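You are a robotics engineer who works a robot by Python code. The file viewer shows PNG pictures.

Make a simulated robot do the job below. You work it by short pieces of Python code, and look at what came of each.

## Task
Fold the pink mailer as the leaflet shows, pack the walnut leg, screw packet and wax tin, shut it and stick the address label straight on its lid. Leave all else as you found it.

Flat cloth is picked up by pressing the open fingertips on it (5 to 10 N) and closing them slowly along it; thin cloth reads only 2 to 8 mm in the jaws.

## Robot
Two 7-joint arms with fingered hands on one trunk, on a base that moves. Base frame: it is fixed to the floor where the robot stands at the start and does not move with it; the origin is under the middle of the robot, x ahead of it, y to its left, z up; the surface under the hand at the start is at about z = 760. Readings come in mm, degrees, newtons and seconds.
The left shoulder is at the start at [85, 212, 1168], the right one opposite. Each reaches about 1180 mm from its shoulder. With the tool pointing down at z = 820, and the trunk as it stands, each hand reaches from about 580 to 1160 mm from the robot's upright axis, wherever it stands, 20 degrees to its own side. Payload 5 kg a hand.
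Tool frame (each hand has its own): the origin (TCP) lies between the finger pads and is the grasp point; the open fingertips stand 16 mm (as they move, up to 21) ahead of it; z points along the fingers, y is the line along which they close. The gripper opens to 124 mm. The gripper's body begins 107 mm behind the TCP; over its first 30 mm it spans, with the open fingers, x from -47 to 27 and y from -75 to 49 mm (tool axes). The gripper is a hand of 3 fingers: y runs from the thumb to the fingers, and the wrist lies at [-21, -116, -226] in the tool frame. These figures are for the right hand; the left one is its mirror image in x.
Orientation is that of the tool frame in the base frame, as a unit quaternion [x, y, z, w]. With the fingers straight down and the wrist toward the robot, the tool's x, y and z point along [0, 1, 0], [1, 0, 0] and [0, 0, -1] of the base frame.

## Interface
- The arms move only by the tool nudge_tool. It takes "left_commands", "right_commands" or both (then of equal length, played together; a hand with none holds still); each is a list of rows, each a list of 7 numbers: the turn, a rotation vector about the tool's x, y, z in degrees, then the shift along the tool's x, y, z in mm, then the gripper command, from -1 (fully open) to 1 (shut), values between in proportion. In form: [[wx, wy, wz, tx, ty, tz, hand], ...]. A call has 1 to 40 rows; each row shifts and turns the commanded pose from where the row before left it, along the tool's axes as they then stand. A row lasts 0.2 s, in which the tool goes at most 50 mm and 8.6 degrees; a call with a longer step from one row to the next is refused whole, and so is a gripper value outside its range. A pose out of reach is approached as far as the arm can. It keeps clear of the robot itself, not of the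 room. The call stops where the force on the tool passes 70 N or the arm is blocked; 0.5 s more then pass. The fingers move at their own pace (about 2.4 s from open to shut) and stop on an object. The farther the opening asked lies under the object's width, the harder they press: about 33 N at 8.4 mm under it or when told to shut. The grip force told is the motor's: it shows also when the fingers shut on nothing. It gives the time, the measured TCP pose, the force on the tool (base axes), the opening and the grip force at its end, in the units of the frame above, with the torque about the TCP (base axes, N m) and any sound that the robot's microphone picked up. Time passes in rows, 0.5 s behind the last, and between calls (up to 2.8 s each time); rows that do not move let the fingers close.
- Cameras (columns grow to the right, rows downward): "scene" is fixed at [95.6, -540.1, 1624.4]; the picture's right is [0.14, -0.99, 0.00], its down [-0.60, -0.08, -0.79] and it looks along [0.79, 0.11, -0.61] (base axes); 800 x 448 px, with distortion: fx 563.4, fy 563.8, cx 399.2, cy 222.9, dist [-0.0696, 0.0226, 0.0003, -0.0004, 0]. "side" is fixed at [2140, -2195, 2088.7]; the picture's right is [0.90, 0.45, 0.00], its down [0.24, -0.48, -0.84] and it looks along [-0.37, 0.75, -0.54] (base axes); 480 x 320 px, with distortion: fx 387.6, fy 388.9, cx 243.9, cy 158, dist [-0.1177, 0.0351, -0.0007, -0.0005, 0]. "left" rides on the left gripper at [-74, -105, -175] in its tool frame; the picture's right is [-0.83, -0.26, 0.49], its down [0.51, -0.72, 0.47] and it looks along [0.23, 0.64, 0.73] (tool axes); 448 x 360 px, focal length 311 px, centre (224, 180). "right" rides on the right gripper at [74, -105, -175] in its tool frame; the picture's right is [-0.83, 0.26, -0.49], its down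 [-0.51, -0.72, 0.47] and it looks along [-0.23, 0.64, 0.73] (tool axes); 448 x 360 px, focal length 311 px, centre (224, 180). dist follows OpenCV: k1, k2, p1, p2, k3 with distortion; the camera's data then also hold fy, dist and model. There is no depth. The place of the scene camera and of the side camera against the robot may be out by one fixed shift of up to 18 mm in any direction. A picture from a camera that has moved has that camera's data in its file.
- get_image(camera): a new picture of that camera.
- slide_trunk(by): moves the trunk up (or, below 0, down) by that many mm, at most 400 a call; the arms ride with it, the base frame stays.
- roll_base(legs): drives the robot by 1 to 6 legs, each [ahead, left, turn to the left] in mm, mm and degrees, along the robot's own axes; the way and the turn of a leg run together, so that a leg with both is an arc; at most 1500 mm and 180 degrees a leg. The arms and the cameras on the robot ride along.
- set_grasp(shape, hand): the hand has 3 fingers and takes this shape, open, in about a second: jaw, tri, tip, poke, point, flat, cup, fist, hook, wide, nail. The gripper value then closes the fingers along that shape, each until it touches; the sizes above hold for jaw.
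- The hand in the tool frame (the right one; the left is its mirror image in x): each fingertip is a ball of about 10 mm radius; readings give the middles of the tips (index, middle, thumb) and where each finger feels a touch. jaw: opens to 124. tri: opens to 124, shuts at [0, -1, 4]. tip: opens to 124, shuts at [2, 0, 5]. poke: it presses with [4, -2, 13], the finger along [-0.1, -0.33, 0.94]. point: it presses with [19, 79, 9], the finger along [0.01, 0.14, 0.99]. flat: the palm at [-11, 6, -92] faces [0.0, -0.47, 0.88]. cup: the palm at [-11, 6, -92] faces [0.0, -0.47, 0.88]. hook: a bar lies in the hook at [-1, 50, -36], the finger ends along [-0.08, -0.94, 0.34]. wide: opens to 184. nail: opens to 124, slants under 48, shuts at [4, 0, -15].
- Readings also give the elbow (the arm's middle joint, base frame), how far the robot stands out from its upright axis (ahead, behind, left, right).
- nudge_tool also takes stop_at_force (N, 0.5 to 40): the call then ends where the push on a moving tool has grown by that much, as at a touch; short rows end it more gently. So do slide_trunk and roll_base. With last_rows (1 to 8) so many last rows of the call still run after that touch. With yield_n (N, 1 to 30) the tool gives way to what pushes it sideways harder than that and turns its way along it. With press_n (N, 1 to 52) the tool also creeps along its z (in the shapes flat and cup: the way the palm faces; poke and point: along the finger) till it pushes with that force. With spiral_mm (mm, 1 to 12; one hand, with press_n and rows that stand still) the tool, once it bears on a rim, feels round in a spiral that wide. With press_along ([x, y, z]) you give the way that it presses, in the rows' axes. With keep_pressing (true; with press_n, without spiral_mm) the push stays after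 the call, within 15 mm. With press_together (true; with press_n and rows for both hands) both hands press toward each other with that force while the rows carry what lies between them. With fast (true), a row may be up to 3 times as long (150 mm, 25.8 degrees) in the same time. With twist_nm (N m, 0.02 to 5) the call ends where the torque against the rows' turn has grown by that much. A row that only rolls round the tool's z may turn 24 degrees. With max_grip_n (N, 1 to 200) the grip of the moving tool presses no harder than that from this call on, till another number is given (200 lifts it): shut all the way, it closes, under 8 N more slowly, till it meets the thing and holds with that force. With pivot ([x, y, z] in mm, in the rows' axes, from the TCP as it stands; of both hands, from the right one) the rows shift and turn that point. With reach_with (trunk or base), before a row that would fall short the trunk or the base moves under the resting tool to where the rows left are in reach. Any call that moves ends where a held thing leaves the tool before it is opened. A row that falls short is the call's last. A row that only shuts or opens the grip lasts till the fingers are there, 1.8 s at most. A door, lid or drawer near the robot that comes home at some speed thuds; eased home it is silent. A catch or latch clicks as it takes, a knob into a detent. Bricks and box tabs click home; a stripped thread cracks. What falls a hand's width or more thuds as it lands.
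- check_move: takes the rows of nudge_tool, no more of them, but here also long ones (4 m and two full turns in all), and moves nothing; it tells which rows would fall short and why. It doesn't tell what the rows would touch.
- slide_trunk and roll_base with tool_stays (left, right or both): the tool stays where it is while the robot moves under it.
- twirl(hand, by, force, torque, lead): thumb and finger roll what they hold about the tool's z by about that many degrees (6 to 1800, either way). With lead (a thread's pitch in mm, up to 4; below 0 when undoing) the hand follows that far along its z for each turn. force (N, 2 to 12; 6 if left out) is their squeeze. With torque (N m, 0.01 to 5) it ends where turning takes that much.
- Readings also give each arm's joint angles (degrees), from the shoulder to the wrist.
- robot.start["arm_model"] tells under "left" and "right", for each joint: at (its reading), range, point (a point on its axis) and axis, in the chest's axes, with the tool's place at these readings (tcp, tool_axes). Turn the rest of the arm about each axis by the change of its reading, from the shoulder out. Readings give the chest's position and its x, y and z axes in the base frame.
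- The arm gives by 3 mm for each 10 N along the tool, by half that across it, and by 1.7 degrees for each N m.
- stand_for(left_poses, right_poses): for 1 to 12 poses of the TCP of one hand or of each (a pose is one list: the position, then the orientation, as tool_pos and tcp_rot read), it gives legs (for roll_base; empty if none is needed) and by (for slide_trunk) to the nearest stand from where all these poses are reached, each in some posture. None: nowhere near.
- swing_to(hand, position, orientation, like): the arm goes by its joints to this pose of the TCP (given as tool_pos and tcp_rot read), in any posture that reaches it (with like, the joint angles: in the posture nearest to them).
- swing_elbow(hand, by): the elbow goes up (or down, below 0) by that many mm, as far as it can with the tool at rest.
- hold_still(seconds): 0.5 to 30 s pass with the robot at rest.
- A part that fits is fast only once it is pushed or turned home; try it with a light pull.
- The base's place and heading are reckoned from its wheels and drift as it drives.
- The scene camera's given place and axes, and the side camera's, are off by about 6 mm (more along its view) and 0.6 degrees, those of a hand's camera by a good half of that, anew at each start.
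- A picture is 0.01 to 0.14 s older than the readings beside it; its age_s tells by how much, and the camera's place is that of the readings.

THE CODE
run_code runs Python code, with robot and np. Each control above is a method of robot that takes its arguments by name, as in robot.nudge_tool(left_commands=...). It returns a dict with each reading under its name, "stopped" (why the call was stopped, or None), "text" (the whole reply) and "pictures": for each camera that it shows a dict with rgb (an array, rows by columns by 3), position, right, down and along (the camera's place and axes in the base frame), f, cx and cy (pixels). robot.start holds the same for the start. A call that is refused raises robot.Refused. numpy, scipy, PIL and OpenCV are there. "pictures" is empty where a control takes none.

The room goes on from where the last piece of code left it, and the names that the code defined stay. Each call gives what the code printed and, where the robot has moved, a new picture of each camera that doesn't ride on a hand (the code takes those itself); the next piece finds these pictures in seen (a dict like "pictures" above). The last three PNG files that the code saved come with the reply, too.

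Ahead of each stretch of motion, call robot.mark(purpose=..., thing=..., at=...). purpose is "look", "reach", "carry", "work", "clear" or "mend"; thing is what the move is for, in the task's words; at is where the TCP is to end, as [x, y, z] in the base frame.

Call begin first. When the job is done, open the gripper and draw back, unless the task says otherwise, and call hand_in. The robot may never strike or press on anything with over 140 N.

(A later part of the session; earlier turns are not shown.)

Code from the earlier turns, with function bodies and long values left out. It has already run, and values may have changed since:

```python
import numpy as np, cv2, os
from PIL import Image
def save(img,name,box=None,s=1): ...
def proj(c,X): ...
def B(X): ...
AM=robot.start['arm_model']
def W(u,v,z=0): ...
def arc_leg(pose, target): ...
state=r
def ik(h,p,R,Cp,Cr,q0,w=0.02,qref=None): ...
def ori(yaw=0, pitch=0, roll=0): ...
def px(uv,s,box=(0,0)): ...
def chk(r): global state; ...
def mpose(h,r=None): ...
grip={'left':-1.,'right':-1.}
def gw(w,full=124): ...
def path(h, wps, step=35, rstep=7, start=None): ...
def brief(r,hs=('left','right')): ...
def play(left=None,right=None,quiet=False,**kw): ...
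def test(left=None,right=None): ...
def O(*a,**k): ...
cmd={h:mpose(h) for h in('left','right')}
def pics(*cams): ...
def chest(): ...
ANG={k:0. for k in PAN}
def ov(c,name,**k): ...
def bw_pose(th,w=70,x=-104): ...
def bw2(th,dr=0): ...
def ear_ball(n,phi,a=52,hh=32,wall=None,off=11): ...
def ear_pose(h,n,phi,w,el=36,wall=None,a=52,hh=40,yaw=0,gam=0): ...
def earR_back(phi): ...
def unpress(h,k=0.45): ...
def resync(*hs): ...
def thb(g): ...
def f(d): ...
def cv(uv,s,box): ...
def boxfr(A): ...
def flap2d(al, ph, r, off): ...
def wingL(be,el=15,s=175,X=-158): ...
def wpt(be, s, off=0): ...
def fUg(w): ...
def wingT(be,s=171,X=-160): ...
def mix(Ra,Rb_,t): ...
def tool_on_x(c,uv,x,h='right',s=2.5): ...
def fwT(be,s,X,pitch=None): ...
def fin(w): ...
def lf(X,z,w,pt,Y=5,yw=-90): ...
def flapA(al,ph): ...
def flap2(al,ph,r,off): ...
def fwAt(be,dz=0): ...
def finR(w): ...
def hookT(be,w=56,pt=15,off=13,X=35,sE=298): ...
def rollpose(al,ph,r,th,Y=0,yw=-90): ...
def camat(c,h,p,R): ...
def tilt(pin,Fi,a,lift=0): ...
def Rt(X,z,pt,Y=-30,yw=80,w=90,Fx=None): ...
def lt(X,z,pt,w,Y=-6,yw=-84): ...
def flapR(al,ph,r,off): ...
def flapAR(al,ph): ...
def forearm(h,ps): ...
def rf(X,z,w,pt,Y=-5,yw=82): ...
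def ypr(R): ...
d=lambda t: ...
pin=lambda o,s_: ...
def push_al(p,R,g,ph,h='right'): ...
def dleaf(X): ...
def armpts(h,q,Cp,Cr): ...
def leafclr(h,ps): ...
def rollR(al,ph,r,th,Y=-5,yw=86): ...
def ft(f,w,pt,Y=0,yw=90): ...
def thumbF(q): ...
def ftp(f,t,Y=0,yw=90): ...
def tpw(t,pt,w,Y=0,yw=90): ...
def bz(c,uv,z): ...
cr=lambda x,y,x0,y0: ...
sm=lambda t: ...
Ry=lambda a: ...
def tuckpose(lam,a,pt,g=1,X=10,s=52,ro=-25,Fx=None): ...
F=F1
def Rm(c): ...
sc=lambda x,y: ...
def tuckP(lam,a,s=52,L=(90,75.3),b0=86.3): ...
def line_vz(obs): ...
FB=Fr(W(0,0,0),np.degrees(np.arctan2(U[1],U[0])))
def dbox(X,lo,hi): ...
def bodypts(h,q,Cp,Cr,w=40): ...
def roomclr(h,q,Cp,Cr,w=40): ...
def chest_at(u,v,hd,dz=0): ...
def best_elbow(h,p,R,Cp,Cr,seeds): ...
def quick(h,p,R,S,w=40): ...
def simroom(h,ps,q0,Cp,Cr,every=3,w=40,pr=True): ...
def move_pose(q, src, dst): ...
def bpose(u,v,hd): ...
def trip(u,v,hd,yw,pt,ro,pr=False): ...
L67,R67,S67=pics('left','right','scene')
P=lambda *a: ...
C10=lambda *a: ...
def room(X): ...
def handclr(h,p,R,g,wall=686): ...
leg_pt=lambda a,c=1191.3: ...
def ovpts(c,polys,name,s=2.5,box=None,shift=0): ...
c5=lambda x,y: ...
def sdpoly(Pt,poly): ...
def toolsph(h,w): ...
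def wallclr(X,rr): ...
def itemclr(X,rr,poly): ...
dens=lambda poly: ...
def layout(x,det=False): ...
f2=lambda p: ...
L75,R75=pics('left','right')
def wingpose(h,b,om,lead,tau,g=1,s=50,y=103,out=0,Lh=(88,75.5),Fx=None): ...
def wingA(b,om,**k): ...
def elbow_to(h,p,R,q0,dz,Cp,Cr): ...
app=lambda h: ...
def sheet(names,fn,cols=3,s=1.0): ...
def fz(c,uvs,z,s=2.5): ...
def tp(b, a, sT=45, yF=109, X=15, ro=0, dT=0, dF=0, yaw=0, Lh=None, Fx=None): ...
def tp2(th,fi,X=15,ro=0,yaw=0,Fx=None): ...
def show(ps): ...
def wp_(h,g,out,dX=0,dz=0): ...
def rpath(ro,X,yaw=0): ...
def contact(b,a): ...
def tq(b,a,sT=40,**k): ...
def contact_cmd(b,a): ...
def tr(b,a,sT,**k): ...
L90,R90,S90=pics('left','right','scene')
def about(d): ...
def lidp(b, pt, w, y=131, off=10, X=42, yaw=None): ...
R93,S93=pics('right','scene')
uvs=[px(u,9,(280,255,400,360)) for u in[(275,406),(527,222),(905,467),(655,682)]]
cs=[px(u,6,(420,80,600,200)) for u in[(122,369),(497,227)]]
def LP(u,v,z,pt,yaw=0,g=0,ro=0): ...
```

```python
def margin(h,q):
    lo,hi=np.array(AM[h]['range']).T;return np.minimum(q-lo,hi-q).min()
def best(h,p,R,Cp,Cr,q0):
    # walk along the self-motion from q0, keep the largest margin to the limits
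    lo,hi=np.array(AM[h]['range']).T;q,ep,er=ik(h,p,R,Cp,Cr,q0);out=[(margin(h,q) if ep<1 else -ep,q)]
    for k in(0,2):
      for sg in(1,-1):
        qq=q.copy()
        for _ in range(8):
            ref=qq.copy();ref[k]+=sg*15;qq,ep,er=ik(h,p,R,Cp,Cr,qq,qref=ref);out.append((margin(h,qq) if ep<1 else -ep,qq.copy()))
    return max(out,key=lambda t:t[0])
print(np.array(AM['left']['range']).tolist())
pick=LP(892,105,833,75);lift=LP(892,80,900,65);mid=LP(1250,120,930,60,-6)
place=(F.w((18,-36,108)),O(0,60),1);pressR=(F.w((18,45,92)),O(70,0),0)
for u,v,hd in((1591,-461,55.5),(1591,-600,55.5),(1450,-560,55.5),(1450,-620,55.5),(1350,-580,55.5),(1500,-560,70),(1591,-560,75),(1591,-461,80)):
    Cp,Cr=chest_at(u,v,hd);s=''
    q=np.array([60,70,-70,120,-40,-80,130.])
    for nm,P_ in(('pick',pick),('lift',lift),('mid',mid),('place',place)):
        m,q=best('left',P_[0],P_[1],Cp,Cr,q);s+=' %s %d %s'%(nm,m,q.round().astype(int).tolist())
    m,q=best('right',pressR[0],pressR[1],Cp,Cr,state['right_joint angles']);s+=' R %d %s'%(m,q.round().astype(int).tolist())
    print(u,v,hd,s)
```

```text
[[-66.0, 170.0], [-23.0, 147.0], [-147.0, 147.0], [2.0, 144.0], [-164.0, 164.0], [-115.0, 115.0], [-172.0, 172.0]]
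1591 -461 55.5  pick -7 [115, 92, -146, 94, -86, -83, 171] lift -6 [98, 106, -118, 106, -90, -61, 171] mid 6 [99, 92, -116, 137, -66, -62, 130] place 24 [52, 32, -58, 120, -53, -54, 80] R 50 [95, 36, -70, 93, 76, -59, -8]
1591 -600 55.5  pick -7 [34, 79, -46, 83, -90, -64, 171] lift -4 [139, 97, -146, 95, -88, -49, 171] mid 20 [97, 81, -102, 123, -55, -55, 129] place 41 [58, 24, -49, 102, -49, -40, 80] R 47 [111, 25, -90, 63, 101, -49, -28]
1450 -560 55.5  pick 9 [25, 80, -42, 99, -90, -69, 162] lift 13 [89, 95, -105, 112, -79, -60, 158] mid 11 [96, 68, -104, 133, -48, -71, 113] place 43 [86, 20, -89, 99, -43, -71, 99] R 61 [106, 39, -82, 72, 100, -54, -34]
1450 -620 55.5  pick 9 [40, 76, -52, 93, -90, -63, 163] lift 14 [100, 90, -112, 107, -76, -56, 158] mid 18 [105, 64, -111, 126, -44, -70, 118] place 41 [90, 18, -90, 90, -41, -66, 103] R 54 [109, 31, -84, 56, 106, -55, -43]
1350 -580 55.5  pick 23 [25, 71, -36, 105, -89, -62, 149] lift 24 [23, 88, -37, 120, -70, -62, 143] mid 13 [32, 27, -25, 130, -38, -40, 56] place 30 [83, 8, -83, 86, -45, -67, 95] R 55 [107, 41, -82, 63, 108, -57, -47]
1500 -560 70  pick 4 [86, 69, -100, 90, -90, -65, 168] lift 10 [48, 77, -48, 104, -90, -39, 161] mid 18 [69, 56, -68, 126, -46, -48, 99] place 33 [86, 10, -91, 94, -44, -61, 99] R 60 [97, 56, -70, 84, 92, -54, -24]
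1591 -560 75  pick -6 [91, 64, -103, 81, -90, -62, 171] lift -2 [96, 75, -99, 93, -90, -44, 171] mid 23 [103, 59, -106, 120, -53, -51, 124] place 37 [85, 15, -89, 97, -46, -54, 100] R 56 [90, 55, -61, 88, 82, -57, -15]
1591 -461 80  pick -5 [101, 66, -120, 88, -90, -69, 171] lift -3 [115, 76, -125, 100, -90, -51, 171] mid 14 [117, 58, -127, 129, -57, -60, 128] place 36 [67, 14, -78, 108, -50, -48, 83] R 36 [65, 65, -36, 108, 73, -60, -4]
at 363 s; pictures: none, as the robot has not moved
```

```python
p,R=cmd['right'];g=grip['right']
ps=[(p+np.array([0,0,dz]),R,g) for dz in(6,14,24)]
robot.mark(purpose='clear',thing='mailer lid',at=ps[-1][0].tolist())
r=play(right=ps)
R94,S94=pics('right','scene')
ANG['lid']=180-ANG['bw']-0;ANG['tuck']=85
ov(R94,'a.png');save(R94,'b.png',s=2.5);save(S94,'c.png',box=(420,80,600,200),s=6)
```

```text
left pos [-217.3 -182.5  164. ] cmd [-216.8 -182.8  165.1] rot err 0.3 F [ 0.3 -0.   0. ] w 40.4 gf 0.1 q [56, 67, -67, 141, -43, -82, 134]
right pos [ 26.9 -83.7 108.5] cmd [ 27.5 -82.8 110.7] rot err 0.6 F [-1.1 -0.1 -0.3] w 48.1 gf 0.0 q [93, 40, -81, 128, 20, -89, 101]
at 364 s; pictures: scene, side, a.png, b.png, c.png
```

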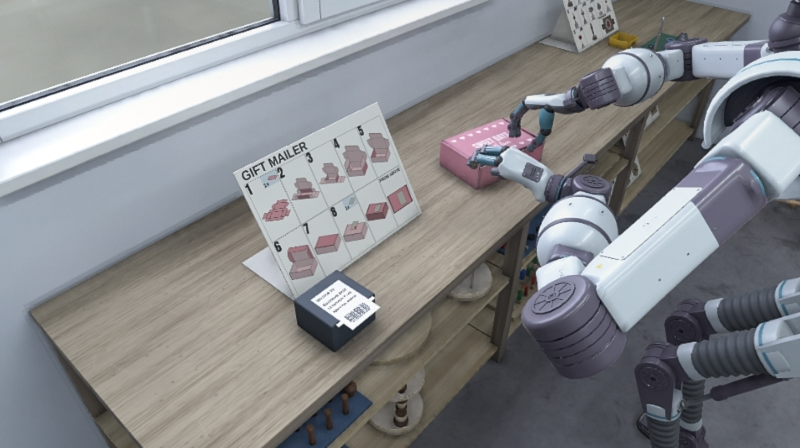

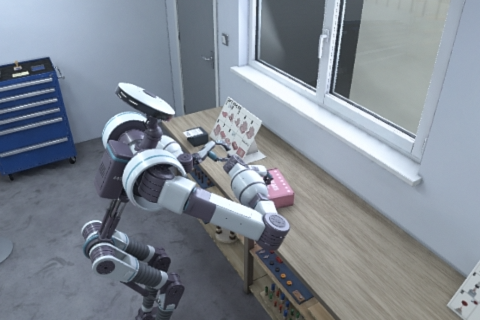

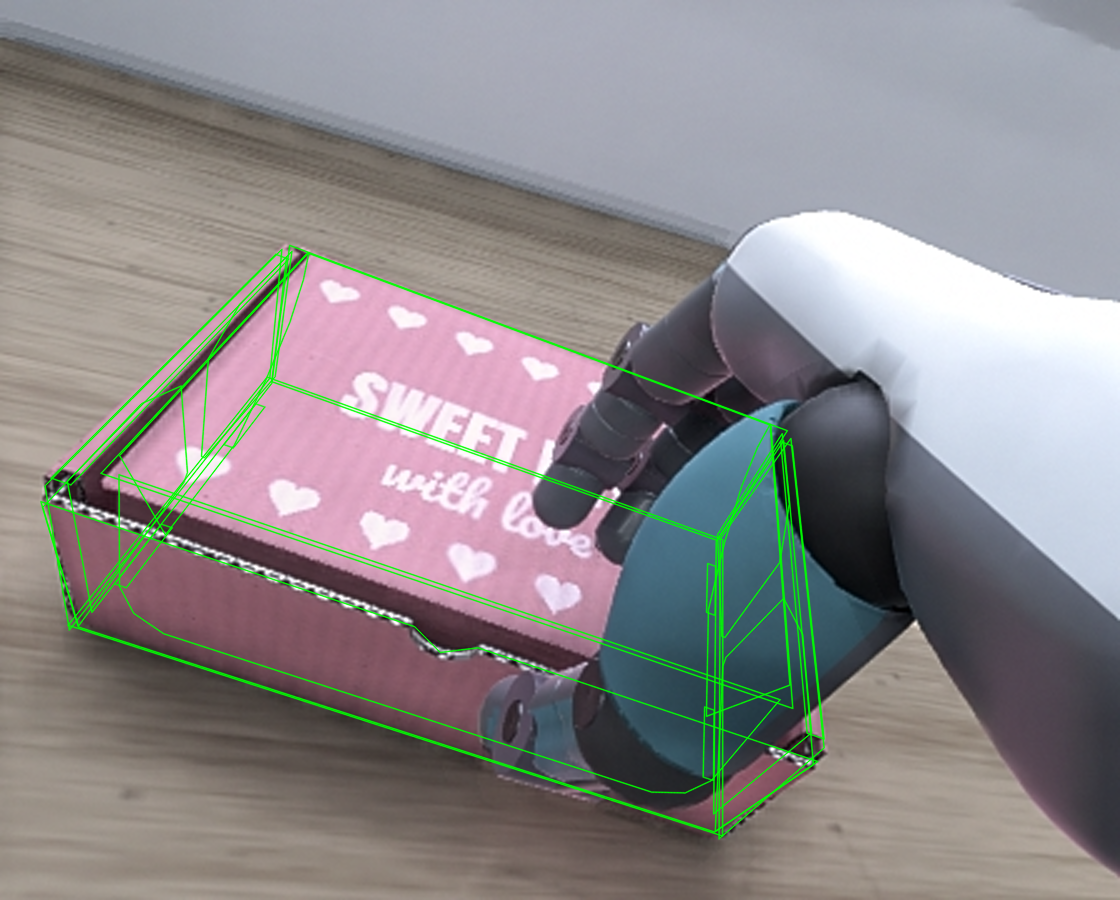

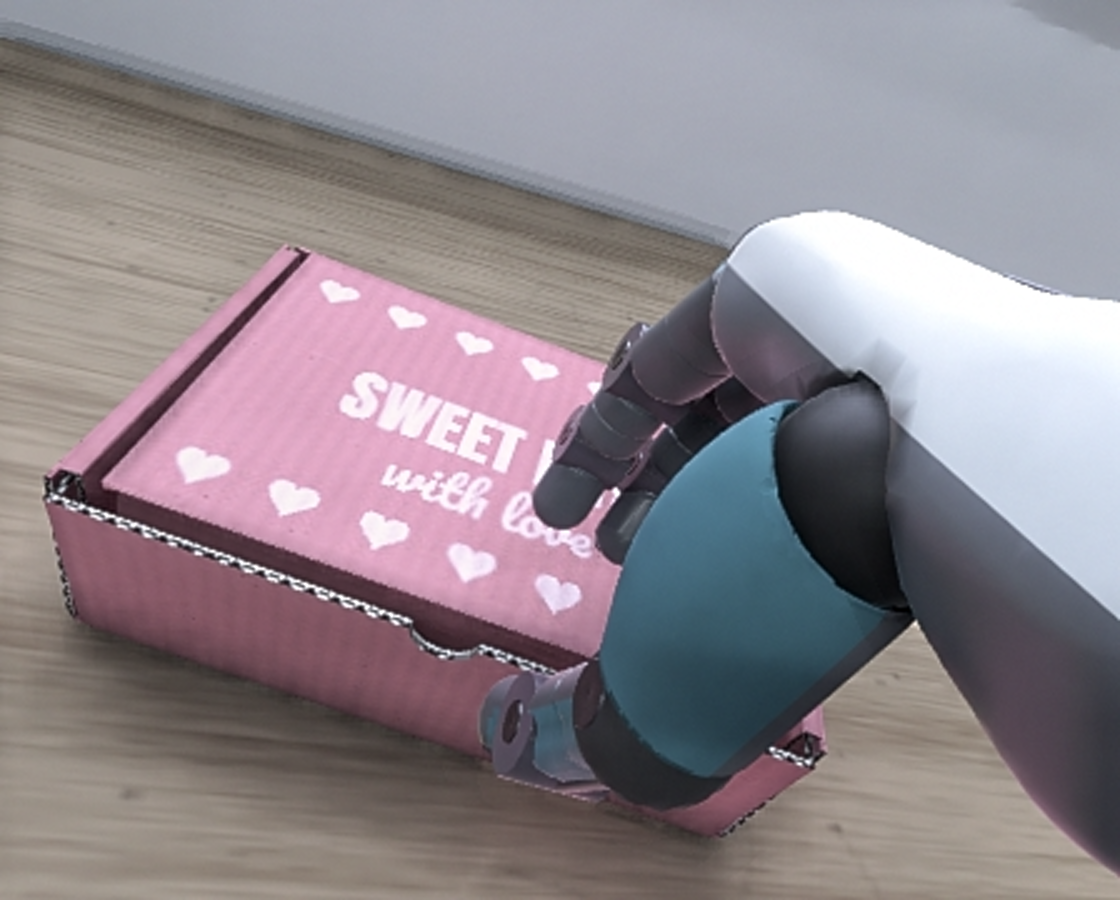

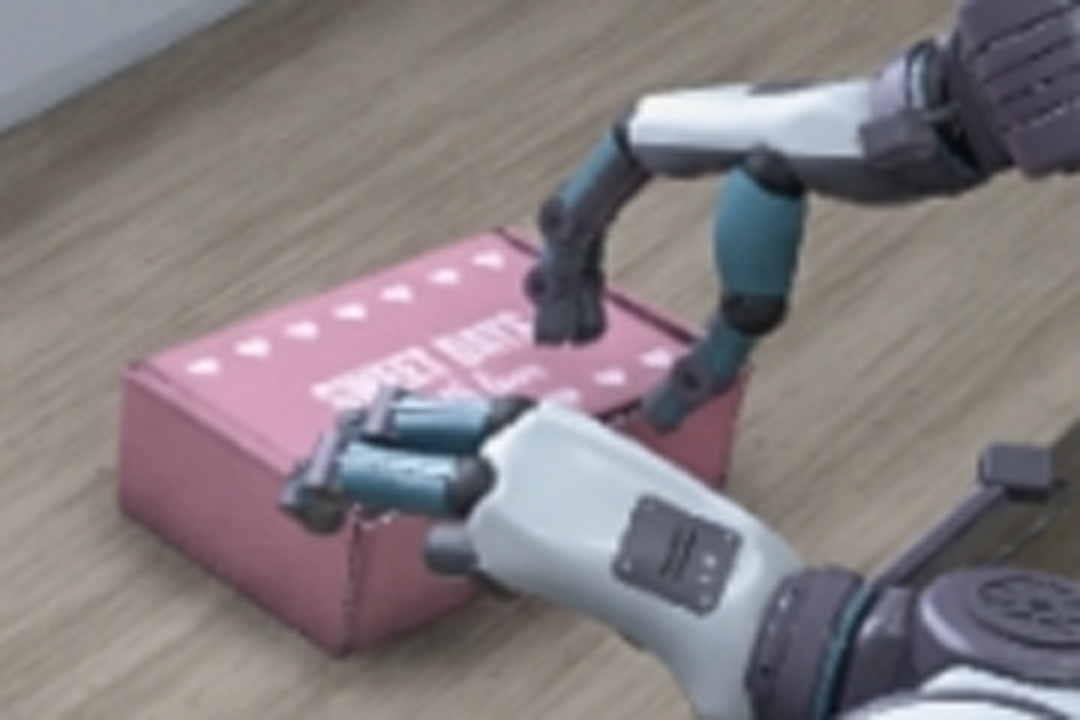

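```python
tgt=W(1235,312,815)
cands=[]
for n in [k for k,v in list(globals().items()) if isinstance(v,dict) and 'rgb' in v and k[0] in 'LR' and k[1:].isdigit()]:
    c=globals()[n];d=tgt-c['position']
    if d@c['along']>50:
        uv=proj(c,tgt)[0]
        if 10<uv[0]<438 and 10<uv[1]<350: cands.append((round(np.linalg.norm(d)),n,uv.round()))
cands.sort(key=lambda t:t[0]);print(cands)
sheet([c[1] for c in cands[:12]],'a.png',cols=4,s=0.9)
save(S94,'b.png',box=(320,150,430,260),s=9)
```

```text
[(294, 'L76', array([ 51., 234.])), (315, 'L75', array([ 97., 251.])), (325, 'R69', array([401., 216.])), (326, 'R70', array([402., 215.])), (339, 'R68', array([376., 229.])), (383, 'R67', array([330., 265.])), (390, 'R71', array([318., 263.])), (402, 'L72', array([162., 302.])), (408, 'L81', array([ 33., 185.])), (431, 'L84', array([ 86., 140.])), (432, 'L85', array([ 82., 138.])), (433, 'L86', array([ 83., 136.])), (440, 'L82', array([ 63., 150.])), (440, 'L83', array([ 80., 136.])), (442, 'L91', array([171., 276.])), (442, 'L92', array([172., 276.])), (443, 'L87', array([171., 275.])), (443, 'L88', array([172., 276.])), (443, 'L89', array([171., 276.])), (443, 'L90', array([171., 276.])), (467, 'L2', array([221., 265.])), (467, 'L3', array([221., 265.])), (541, 'R75', array([270.,  49.])), (560, 'R57', array([129.,  99.])), (585, 'R56', array([127., 106.])), (665, 'R23', array([222., 108.])), (680, 'R54', array([100., 134.])), (690, 'R55', array([124., 129.])), (725, 'R25', array([122.,  38.])), (725, 'R26', array([121.,  38.])), (725, 'R27', array([121.,  38.])), (726, 'R24', array([121.,  38.])), (731, 'R50', array([194.,  62.])), (830, 'R49', array([128., 159.])), (835, 'R52', array([142., 147.])), (837, 'R53', array([142., 147.])), (840, 'R48', array([125., 158.])), (843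, 'R47', array([125., 159.])), (854, 'R44', array([113., 150.])), (854, 'R45', array([114., 151.])), (854, 'R46', array([113., 151.])), (893, 'R42', array([161.,  54.])), (904, 'R51', array([152., 124.])), (913, 'R43', array([116., 148.])), (919, 'R29', array([ 52., 186.])), (919, 'R30', array([ 52., 186.]))]
at 364 s; pictures: a.png, b.png
```

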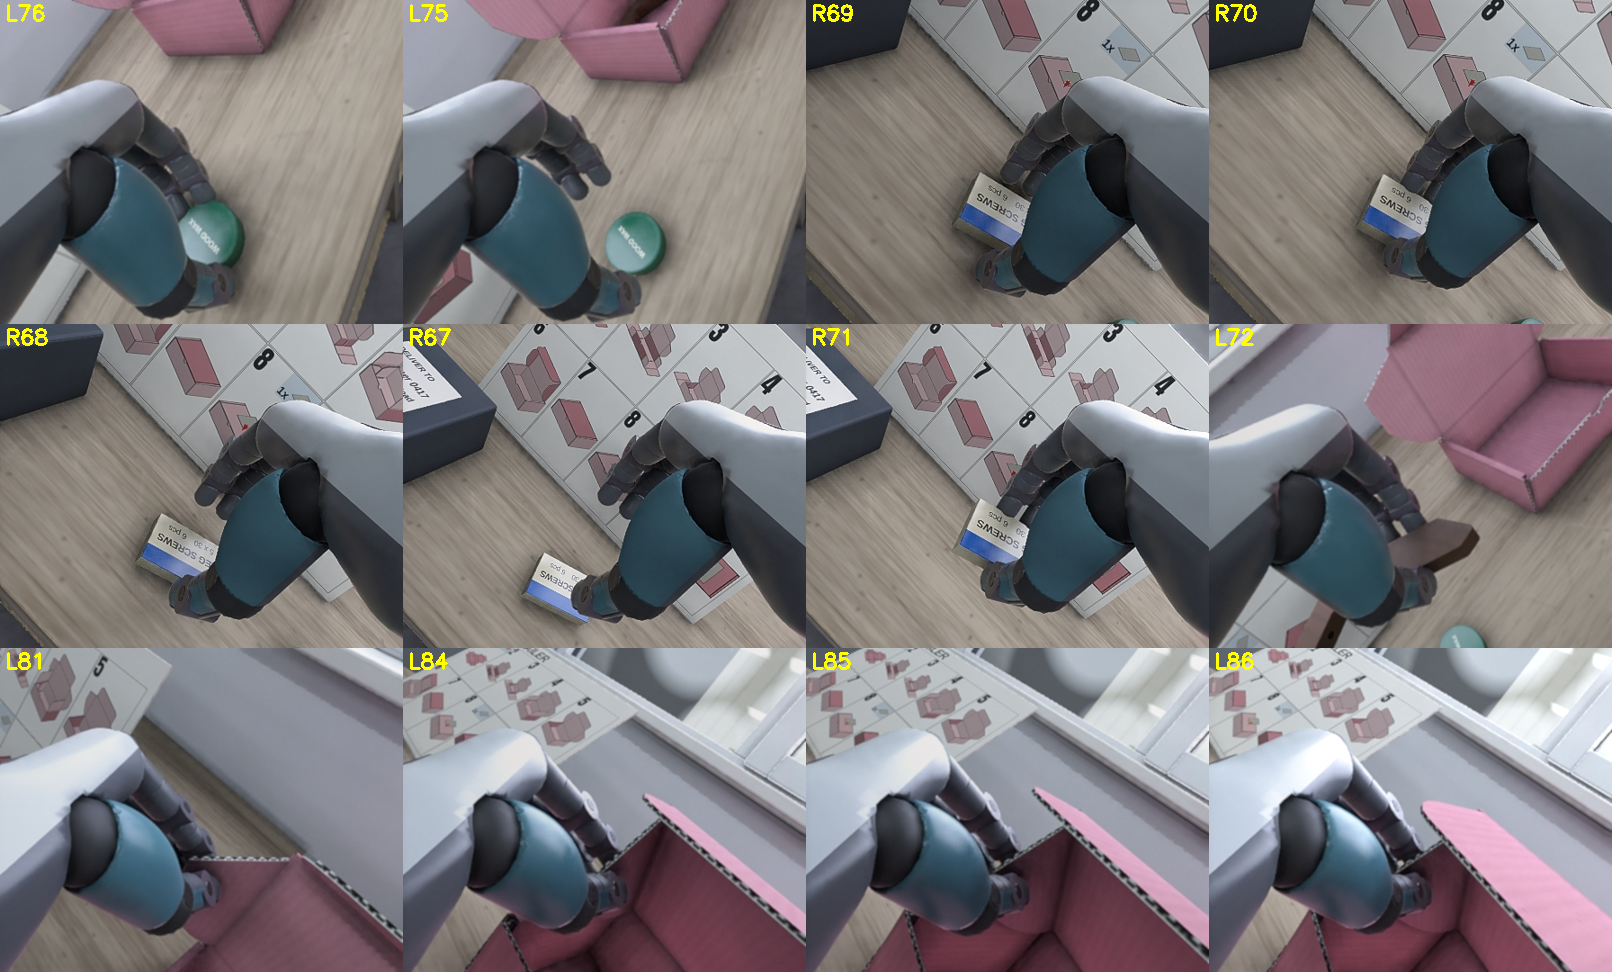

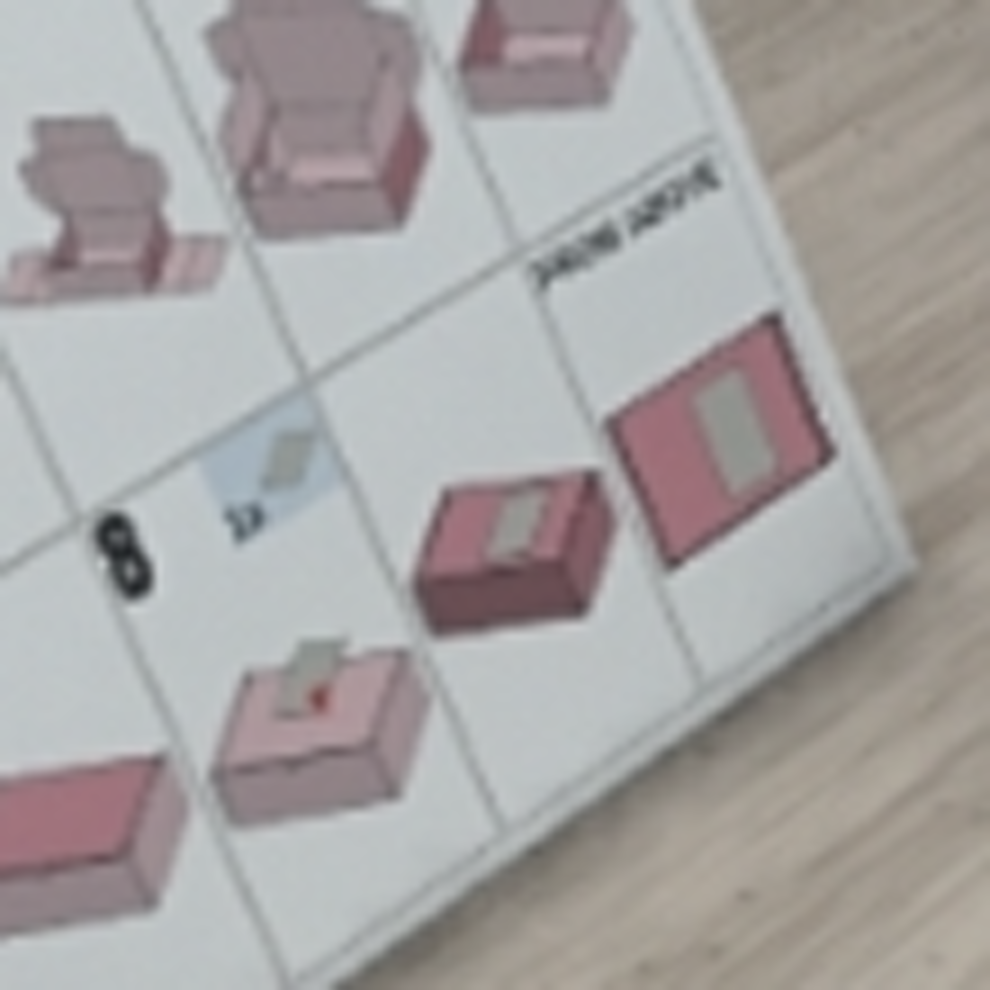

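```python
avg=np.mean([globals()[n]['rgb'].astype(float) for n in('S85','S86','S87','S88','S89','S90','S91','S92','S93','S94')],0).astype(np.uint8)
def rectq(img,quad,k=2.2,m=40):
    dst=np.array([(0,0),(256,0),(256,162),(0,162)],float)*k+m
    Hh=cv2.getPerspectiveTransform(dst.astype(np.float32),np.array(quad,np.float32))
    im=cv2.warpPerspective(img,Hh,(int(256*k+2*m),int(162*k+2*m)),flags=cv2.INTER_CUBIC|cv2.WARP_INVERSE_MAP).copy()
    for x in(-128,0,128): cv2.line(im,(int((x+128)*k+m),0),(int((x+128)*k+m),im.shape[0]),(0,255,0),1)
    for y in(0,81,162): cv2.line(im,(0,int(y*k+m)),(im.shape[1],int(y*k+m)),(0,255,0),1)
    return im
q=[px(u,9,(320,150,430,260)) for u in[(605,422),(775,310),(836,457),(670,573)]]
Image.fromarray(rectq(avg,q)).save('a.png')
save(R75,'b.png',box=(235,15,305,85),s=12)
save(R67,'c.png',box=(305,235,395,325),s=10)
```

```text
at 364 s; pictures: a.png, b.png, c.png
```

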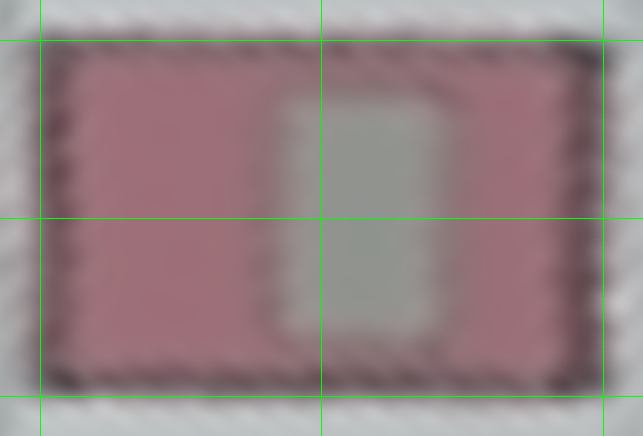

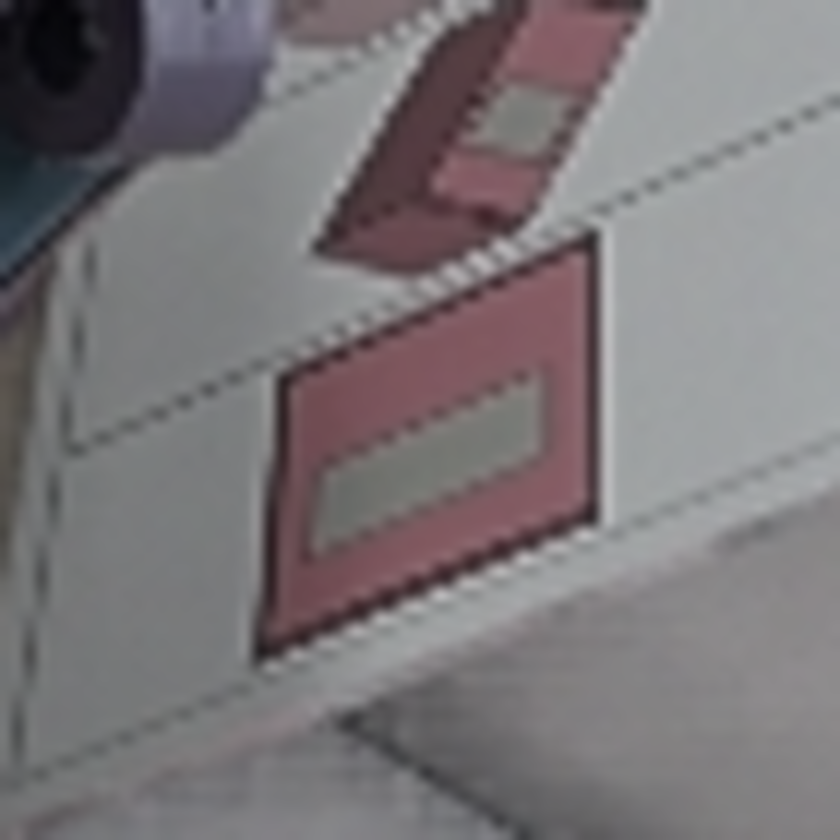

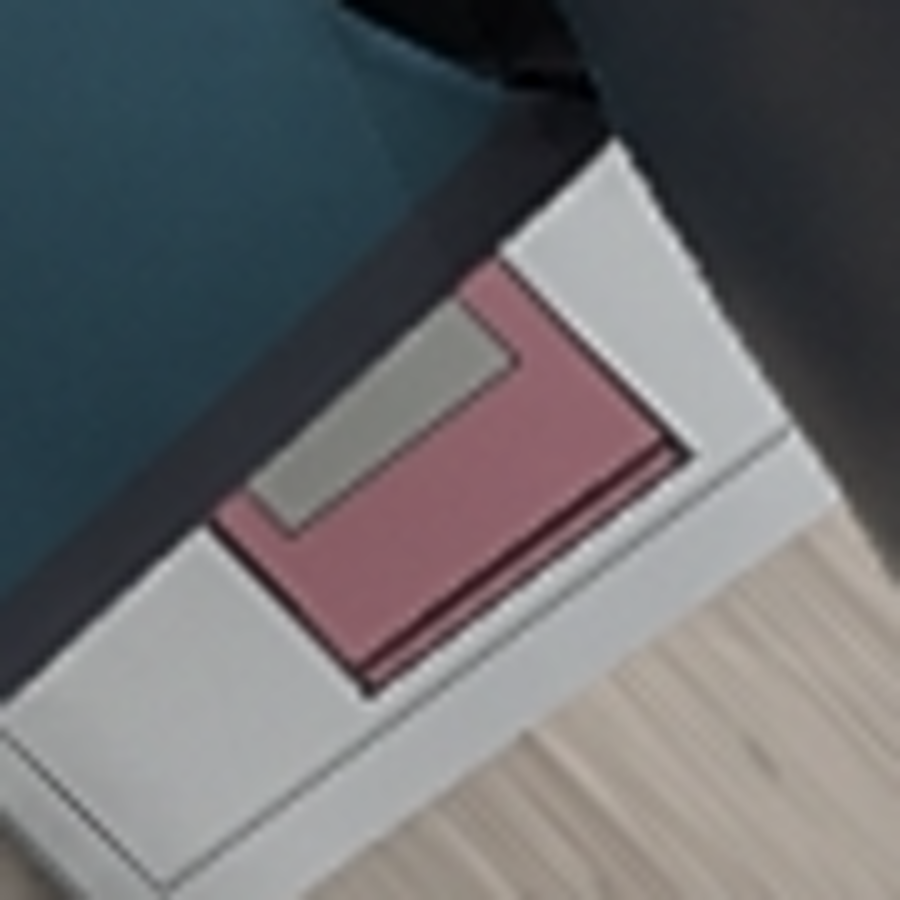

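```python
waitR=(F.w((95,25,185)),O(58,0),gw(30))
psR=path('right',[(F.w((35,-75,135)),mix(cmd['right'][1],waitR[1],0.12),gw(30)),waitR])
qR,mn=simroom('right',psR,state['right_joint angles'],*chest(),every=4);print(mn)
SU,SV,SH=1370,-600,55.5
for t in(0.33,0.66,1):
    Cp,Cr=chest_at(1591+(SU-1591)*t,-461+(SV+461)*t,55.5);qR,mn=simroom('right',[waitR]*2,qR,Cp,Cr,every=5)
src=np.array(state['robot x, y, heading']);dst=bpose(SU,SV,SH)
l0=move_pose(cmd['left']+(grip['left'],),src,dst);print(B(l0[0]))
look=LP(885,20,905,42,0,gw(50))
psL=path('left',[look,LP(892,60,845,72,0,gw(36)),LP(892,105,833,75,0,gw(36))],start=l0)
qL,mn=simroom('left',psL,state['left_joint angles'],Cp,Cr,every=3);print(mn)
psC=path('left',[LP(892,90,900,62,0,1),LP(1250,150,930,60,-8,1),(F.w((18,-45,150)),O(0,60),1),place],start=psL[-1])
qL2,mn=simroom('left',psC,qL,Cp,Cr,every=3);print(mn)
print(arc_leg(src,dst))
```

```text
0 [1635.0, 201.0, 885.0] [95, 41, -81, 129, 22, -86, 97] 0.0 elbow [2108.0, -52.0, 1044.0] {}
   4 [1669.0, 236.0, 916.0] [102, 48, -81, 123, 41, -66, 68] 0.0 elbow [2153.0, -72.0, 1104.0] {}
   8 [1709.0, 279.0, 941.0] [109, 49, -81, 109, 71, -56, 22] 0.0 elbow [2159.0, -69.0, 1145.0] {}
   9 [1719.0, 289.0, 947.0] [110, 49, -81, 105, 78, -57, 10] 0.0 elbow [2154.0, -63.0, 1150.0] {}
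{'leaf': 364, 'gus': 470, 'sill': 308, 'wall': 351, 'bench': 165, 'disp': 622}
   0 [1719.0, 289.0, 947.0] [109, 51, -79, 97, 85, -57, -3] 0.0 elbow [2094.0, -122.0, 1149.0] {}
   1 [1719.0, 289.0, 947.0] [109, 51, -79, 97, 85, -57, -3] 0.0 elbow [2094.0, -122.0, 1149.0] {}
   0 [1719.0, 289.0, 947.0] [109, 51, -77, 86, 92, -58, -16] 0.0 elbow [2021.0, -169.0, 1146.0] {}
   1 [1719.0, 289.0, 947.0] [109, 51, -77, 86, 92, -58, -16] 0.0 elbow [2021.0, -169.0, 1146.0] {}
   0 [1719.0, 289.0, 947.0] [108, 49, -74, 72, 98, -61, -29] 0.0 elbow [1934.0, -203.0, 1144.0] {}
   1 [1719.0, 289.0, 947.0] [108, 49, -74, 72, 98, -61, -29] 0.0 elbow [1934.0, -203.0, 1144.0] {}
[1148.26049544   14.10518919  927.08756742]
   0 [1115.0, 15.0, 924.0] [56, 74, -66, 141, -41, -78, 134] 0.0 elbow [717.0, -413.0, 1059.0] {}
   3 [1017.0, 17.0, 916.0] [57, 89, -66, 138, -40, -62, 134] 0.0 elbow [687.0, -469.0, 1174.0] {}
   6 [918.0, 19.0, 908.0] [56, 100, -66, 131, -44, -46, 135] 0.0 elbow [687.0, -509.0, 1253.0] {}
   9 [888.0, 36.0, 881.0] [54, 95, -70, 122, -63, -54, 143] 0.0 elbow [685.0, -491.0, 1214.0] {}
   12 [892.0, 60.0, 845.0] [52, 82, -72, 109, -81, -71, 150] 0.0 elbow [696.0, -453.0, 1116.0] {'disp': 62}
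   14 [892.0, 105.0, 833.0] [54, 76, -71, 102, -83, -70, 152] 0.0 elbow [709.0, -430.0, 1076.0] {'bench': 64, 'disp': 27}
{'leaf': 234, 'gus': 365, 'sill': 585, 'wall': 612, 'bench': 64, 'disp': 27}
   0 [892.0, 98.0, 866.0] [56, 83, -70, 110, -76, -63, 148] 0.0 elbow [695.0, -448.0, 1123.0] {'disp': 59}
   3 [957.0, 101.0, 905.0] [59, 84, -67, 120, -62, -55, 135] 0.0 elbow [693.0, -449.0, 1139.0] {}
   6 [1055.0, 117.0, 914.0] [62, 76, -67, 124, -55, -55, 120] 0.0 elbow [711.0, -409.0, 1085.0] {}
   9 [1152.0, 134.0, 922.0] [66, 66, -68, 126, -49, -57, 107] 0.0 elbow [746.0, -356.0, 1029.0] {}
   12 [1250.0, 150.0, 930.0] [70, 55, -69, 125, -44, -60, 97] 0.0 elbow [799.0, -296.0, 980.0] {}
   15 [1345.0, 172.0, 926.0] [73, 43, -71, 119, -42, -63, 91] 0.0 elbow [873.0, -240.0, 939.0] {}
   18 [1440.0, 194.0, 921.0] [76, 31, -73, 112, -42, -64, 87] 0.0 elbow [955.0, -195.0, 913.0] {}
   21 [1534.0, 215.0, 916.0] [78, 20, -74, 102, -43, -64, 86] 0.0 elbow [1042.0, -161.0, 902.0] {}
   24 [1629.0, 237.0, 912.0] [80, 9, -76, 90, -44, -63, 87] 0.0 elbow [1133.0, -141.0, 905.0] {}
   26 [1631.0, 246.0, 870.0] [79, 8, -77, 85, -48, -61, 92] 0.0 elbow [1140.0, -148.0, 894.0] {}
{'leaf': 212, 'gus': 276, 'sill': 419, 'wall': 453, 'bench': 74, 'disp': 59}
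[-146.47182511659747, 215.83151363543848, 0.10000000000000142]
at 364 s; pictures: none, as the robot has not moved
```

```python
def camat(h,p,R):
    c0=pics(h)[0] if False else {'left':L90,'right':R94}[h]
    p0,R0=campose[h];Q=R@R0.T
    c=dict(c0);c['position']=p+Q@(c0['position']-p0)
    for k in('right','down','along'): c[k]=Q@c0[k]
    return c
Lnow,Rnow=pics('left','right');L90=Lnow;R94=Rnow;campose={'left':mpose('left'),'right':mpose('right')}
lab=[W(854,210,832),W(930,210,832),W(930,95,832),W(854,95,832)]
ims=[]
for P_ in(LP(885,20,905,42),LP(885,40,900,35),LP(892,30,880,50),LP(892,60,850,65),LP(892,70,838,72),LP(892,105,833,75)):
    c=camat('left',*P_[:2]);im=c['rgb'].copy();uv=proj(c,np.array(lab));cv2.polylines(im,[uv.round().astype(np.int32)],True,(0,255,0),1);ims.append(im)
Image.fromarray(np.vstack([np.hstack(ims[:3]),np.hstack(ims[3:])])).save('a.png')
```

```text
at 364 s; pictures: a.png
```

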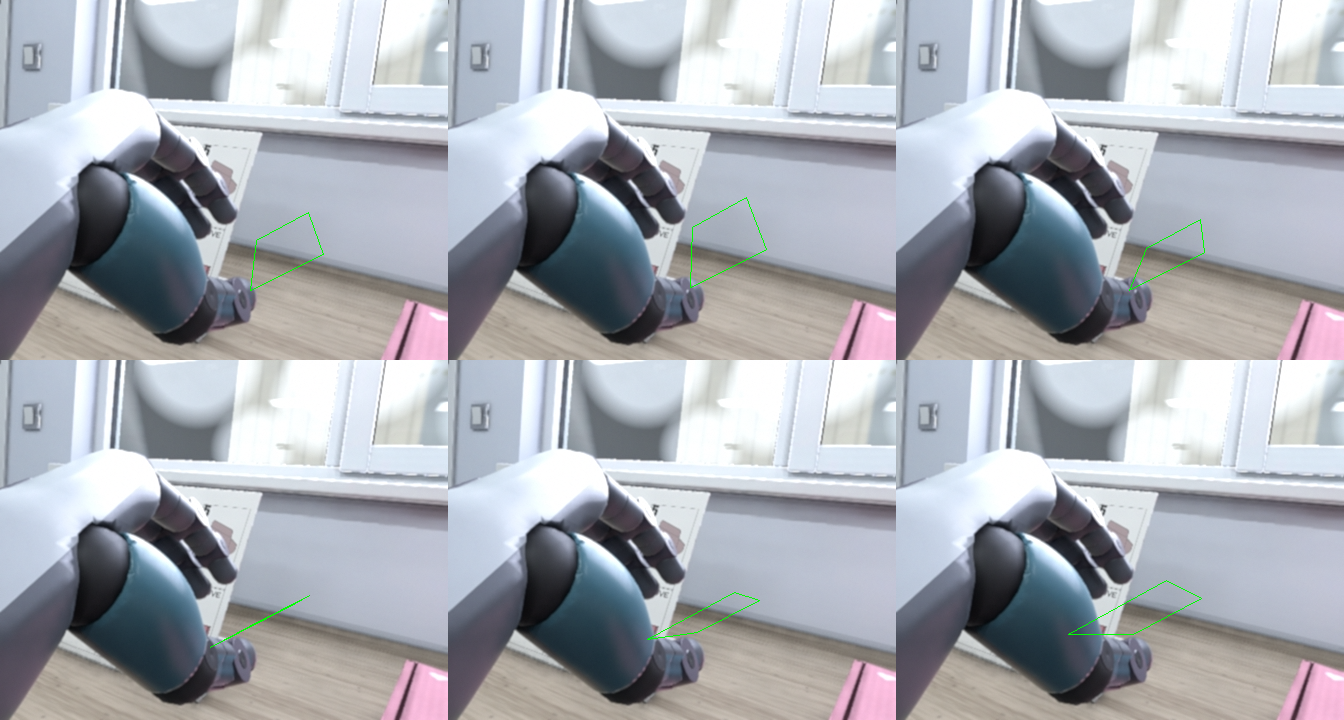

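```python
test(right=psR)
robot.mark(purpose='clear',thing='mailer lid',at=waitR[0].tolist())
r=play(right=psR)
if not r.get('stopped'):
    src=np.array(state['robot x, y, heading']);dst=bpose(SU,SV,SH)
    robot.mark(purpose='reach',thing='address label',at=move_pose(cmd['left']+(0,),src,dst)[0].tolist())
    leg=arc_leg(src,dst);leg[2]=0
    r=chk(robot.roll_base(legs=[leg],tool_stays='right'))
    for h in('left','right'): cmd[h]=mpose(h,r)
    brief(r);print(r['robot x, y, heading'],B(np.r_[r['robot x, y, heading'][:2],0]),r['chest position'])
L95,R95,S95=pics('left','right','scene')
ANG['lid']=180-ANG['bw']+1.7
ov(R95,'a.png');save(L95,'b.png',s=2.5)
```

```text
check(10 rows): every row is in reach
right fingertips at the last pose, as now bent (base frame): [[1589.0, -650.0, 939.0], [1613.0, -643.0, 939.0], [1614.0, -714.0, 941.0]]
left pos [-217.  -182.7  164.1] cmd [-216.8 -182.8  165.1] rot err 0.3 F [-0.1 -0.4  0.1] w 40.4 gf 0.0 q [56, 67, -66, 141, -43, -83, 134]
right pos [ 95.4  25.6 181.9] cmd [ 95.  25. 185.] rot err 0.7 F [-0.8  0.8  0.2] w 30.1 gf 0.1 q [112, 49, -84, 105, 80, -55, 10]
left pos [-402.4 -365.5  165.4] cmd [-402.4 -365.5  165.4] rot err 0.0 F [ 0.8 -0.4  0.4] w 40.4 gf 0.1 q [56, 67, -66, 141, -43, -82, 134]
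right pos [ 95.4  24.  182.4] cmd [ 95.4  24.  182.4] rot err 0.0 F [ 0.4  0.8 -0.3] w 30.1 gf 0.1 q [110, 49, -78, 71, 101, -60, -30]
[831.0, -1246.3, 55.3] [1370.49479335 -604.62278438    0.        ] [867.1, -1194.2, 1210.4]
at 373 s; pictures: scene, side, a.png, b.png
```

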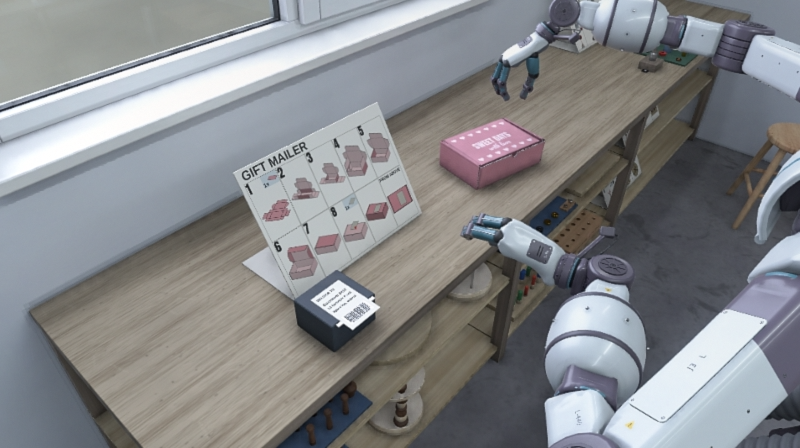

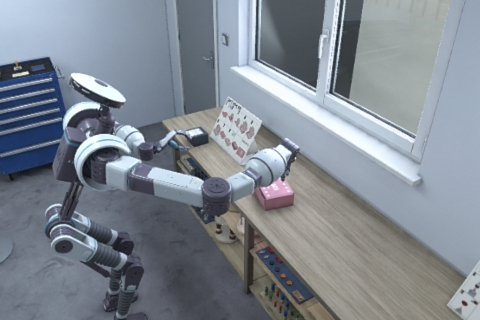

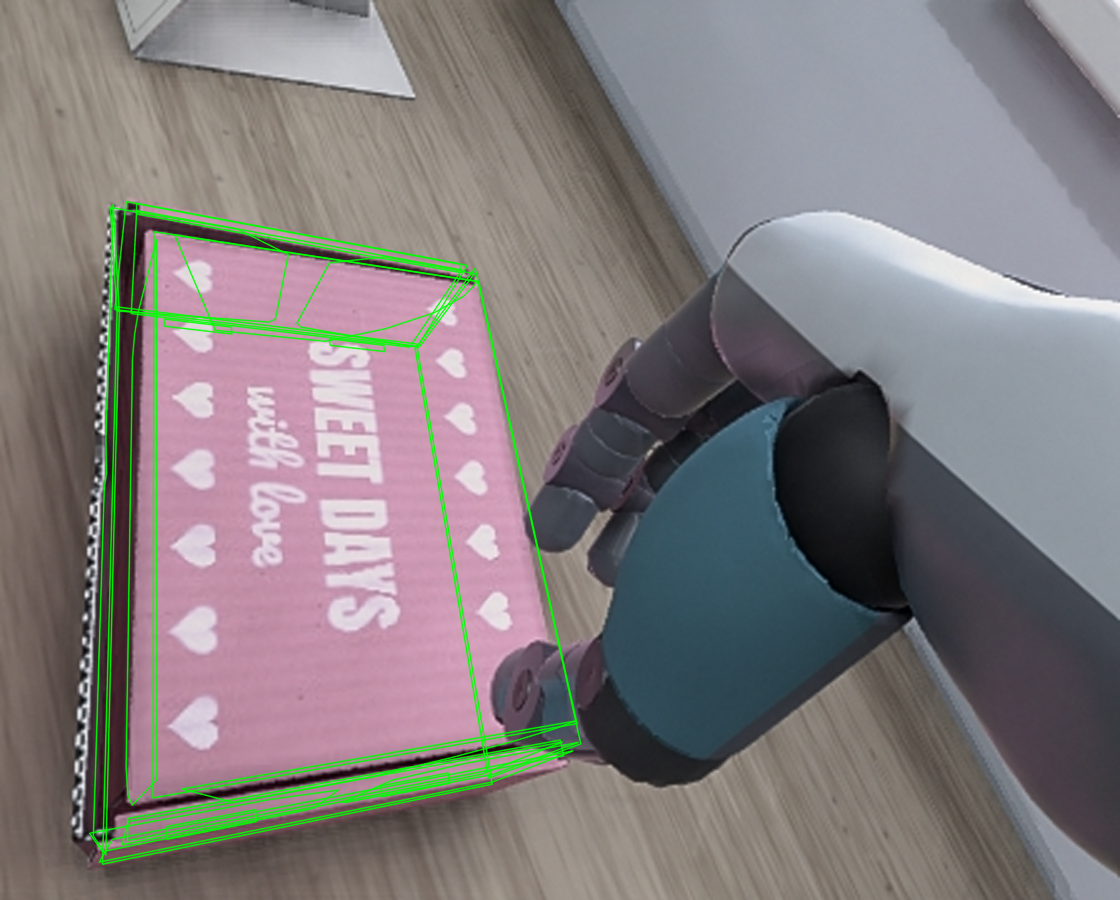

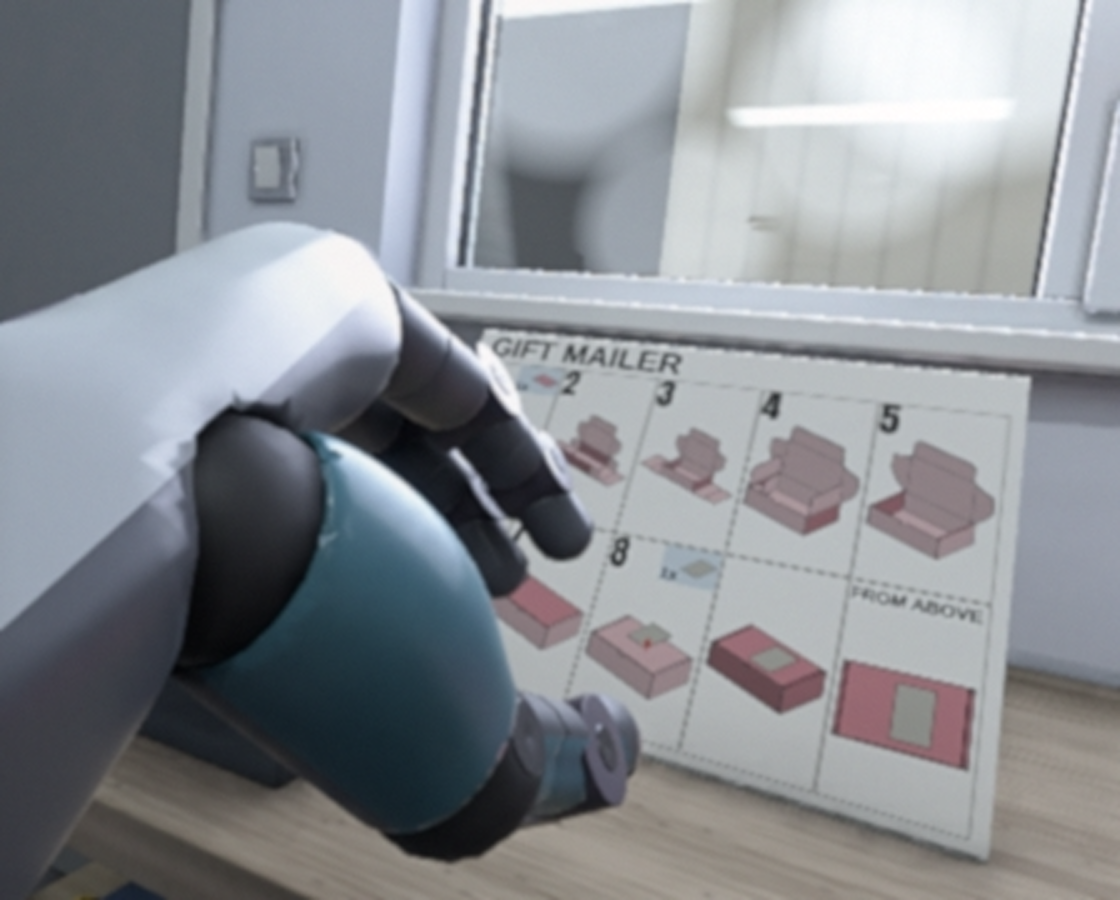

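```python
save(R95,'a.png',box=(20,70,245,355),s=4.4)
save(S95,'b.png',box=(430,105,560,200),s=9)
```

```text
at 373 s; pictures: a.png, b.png
```

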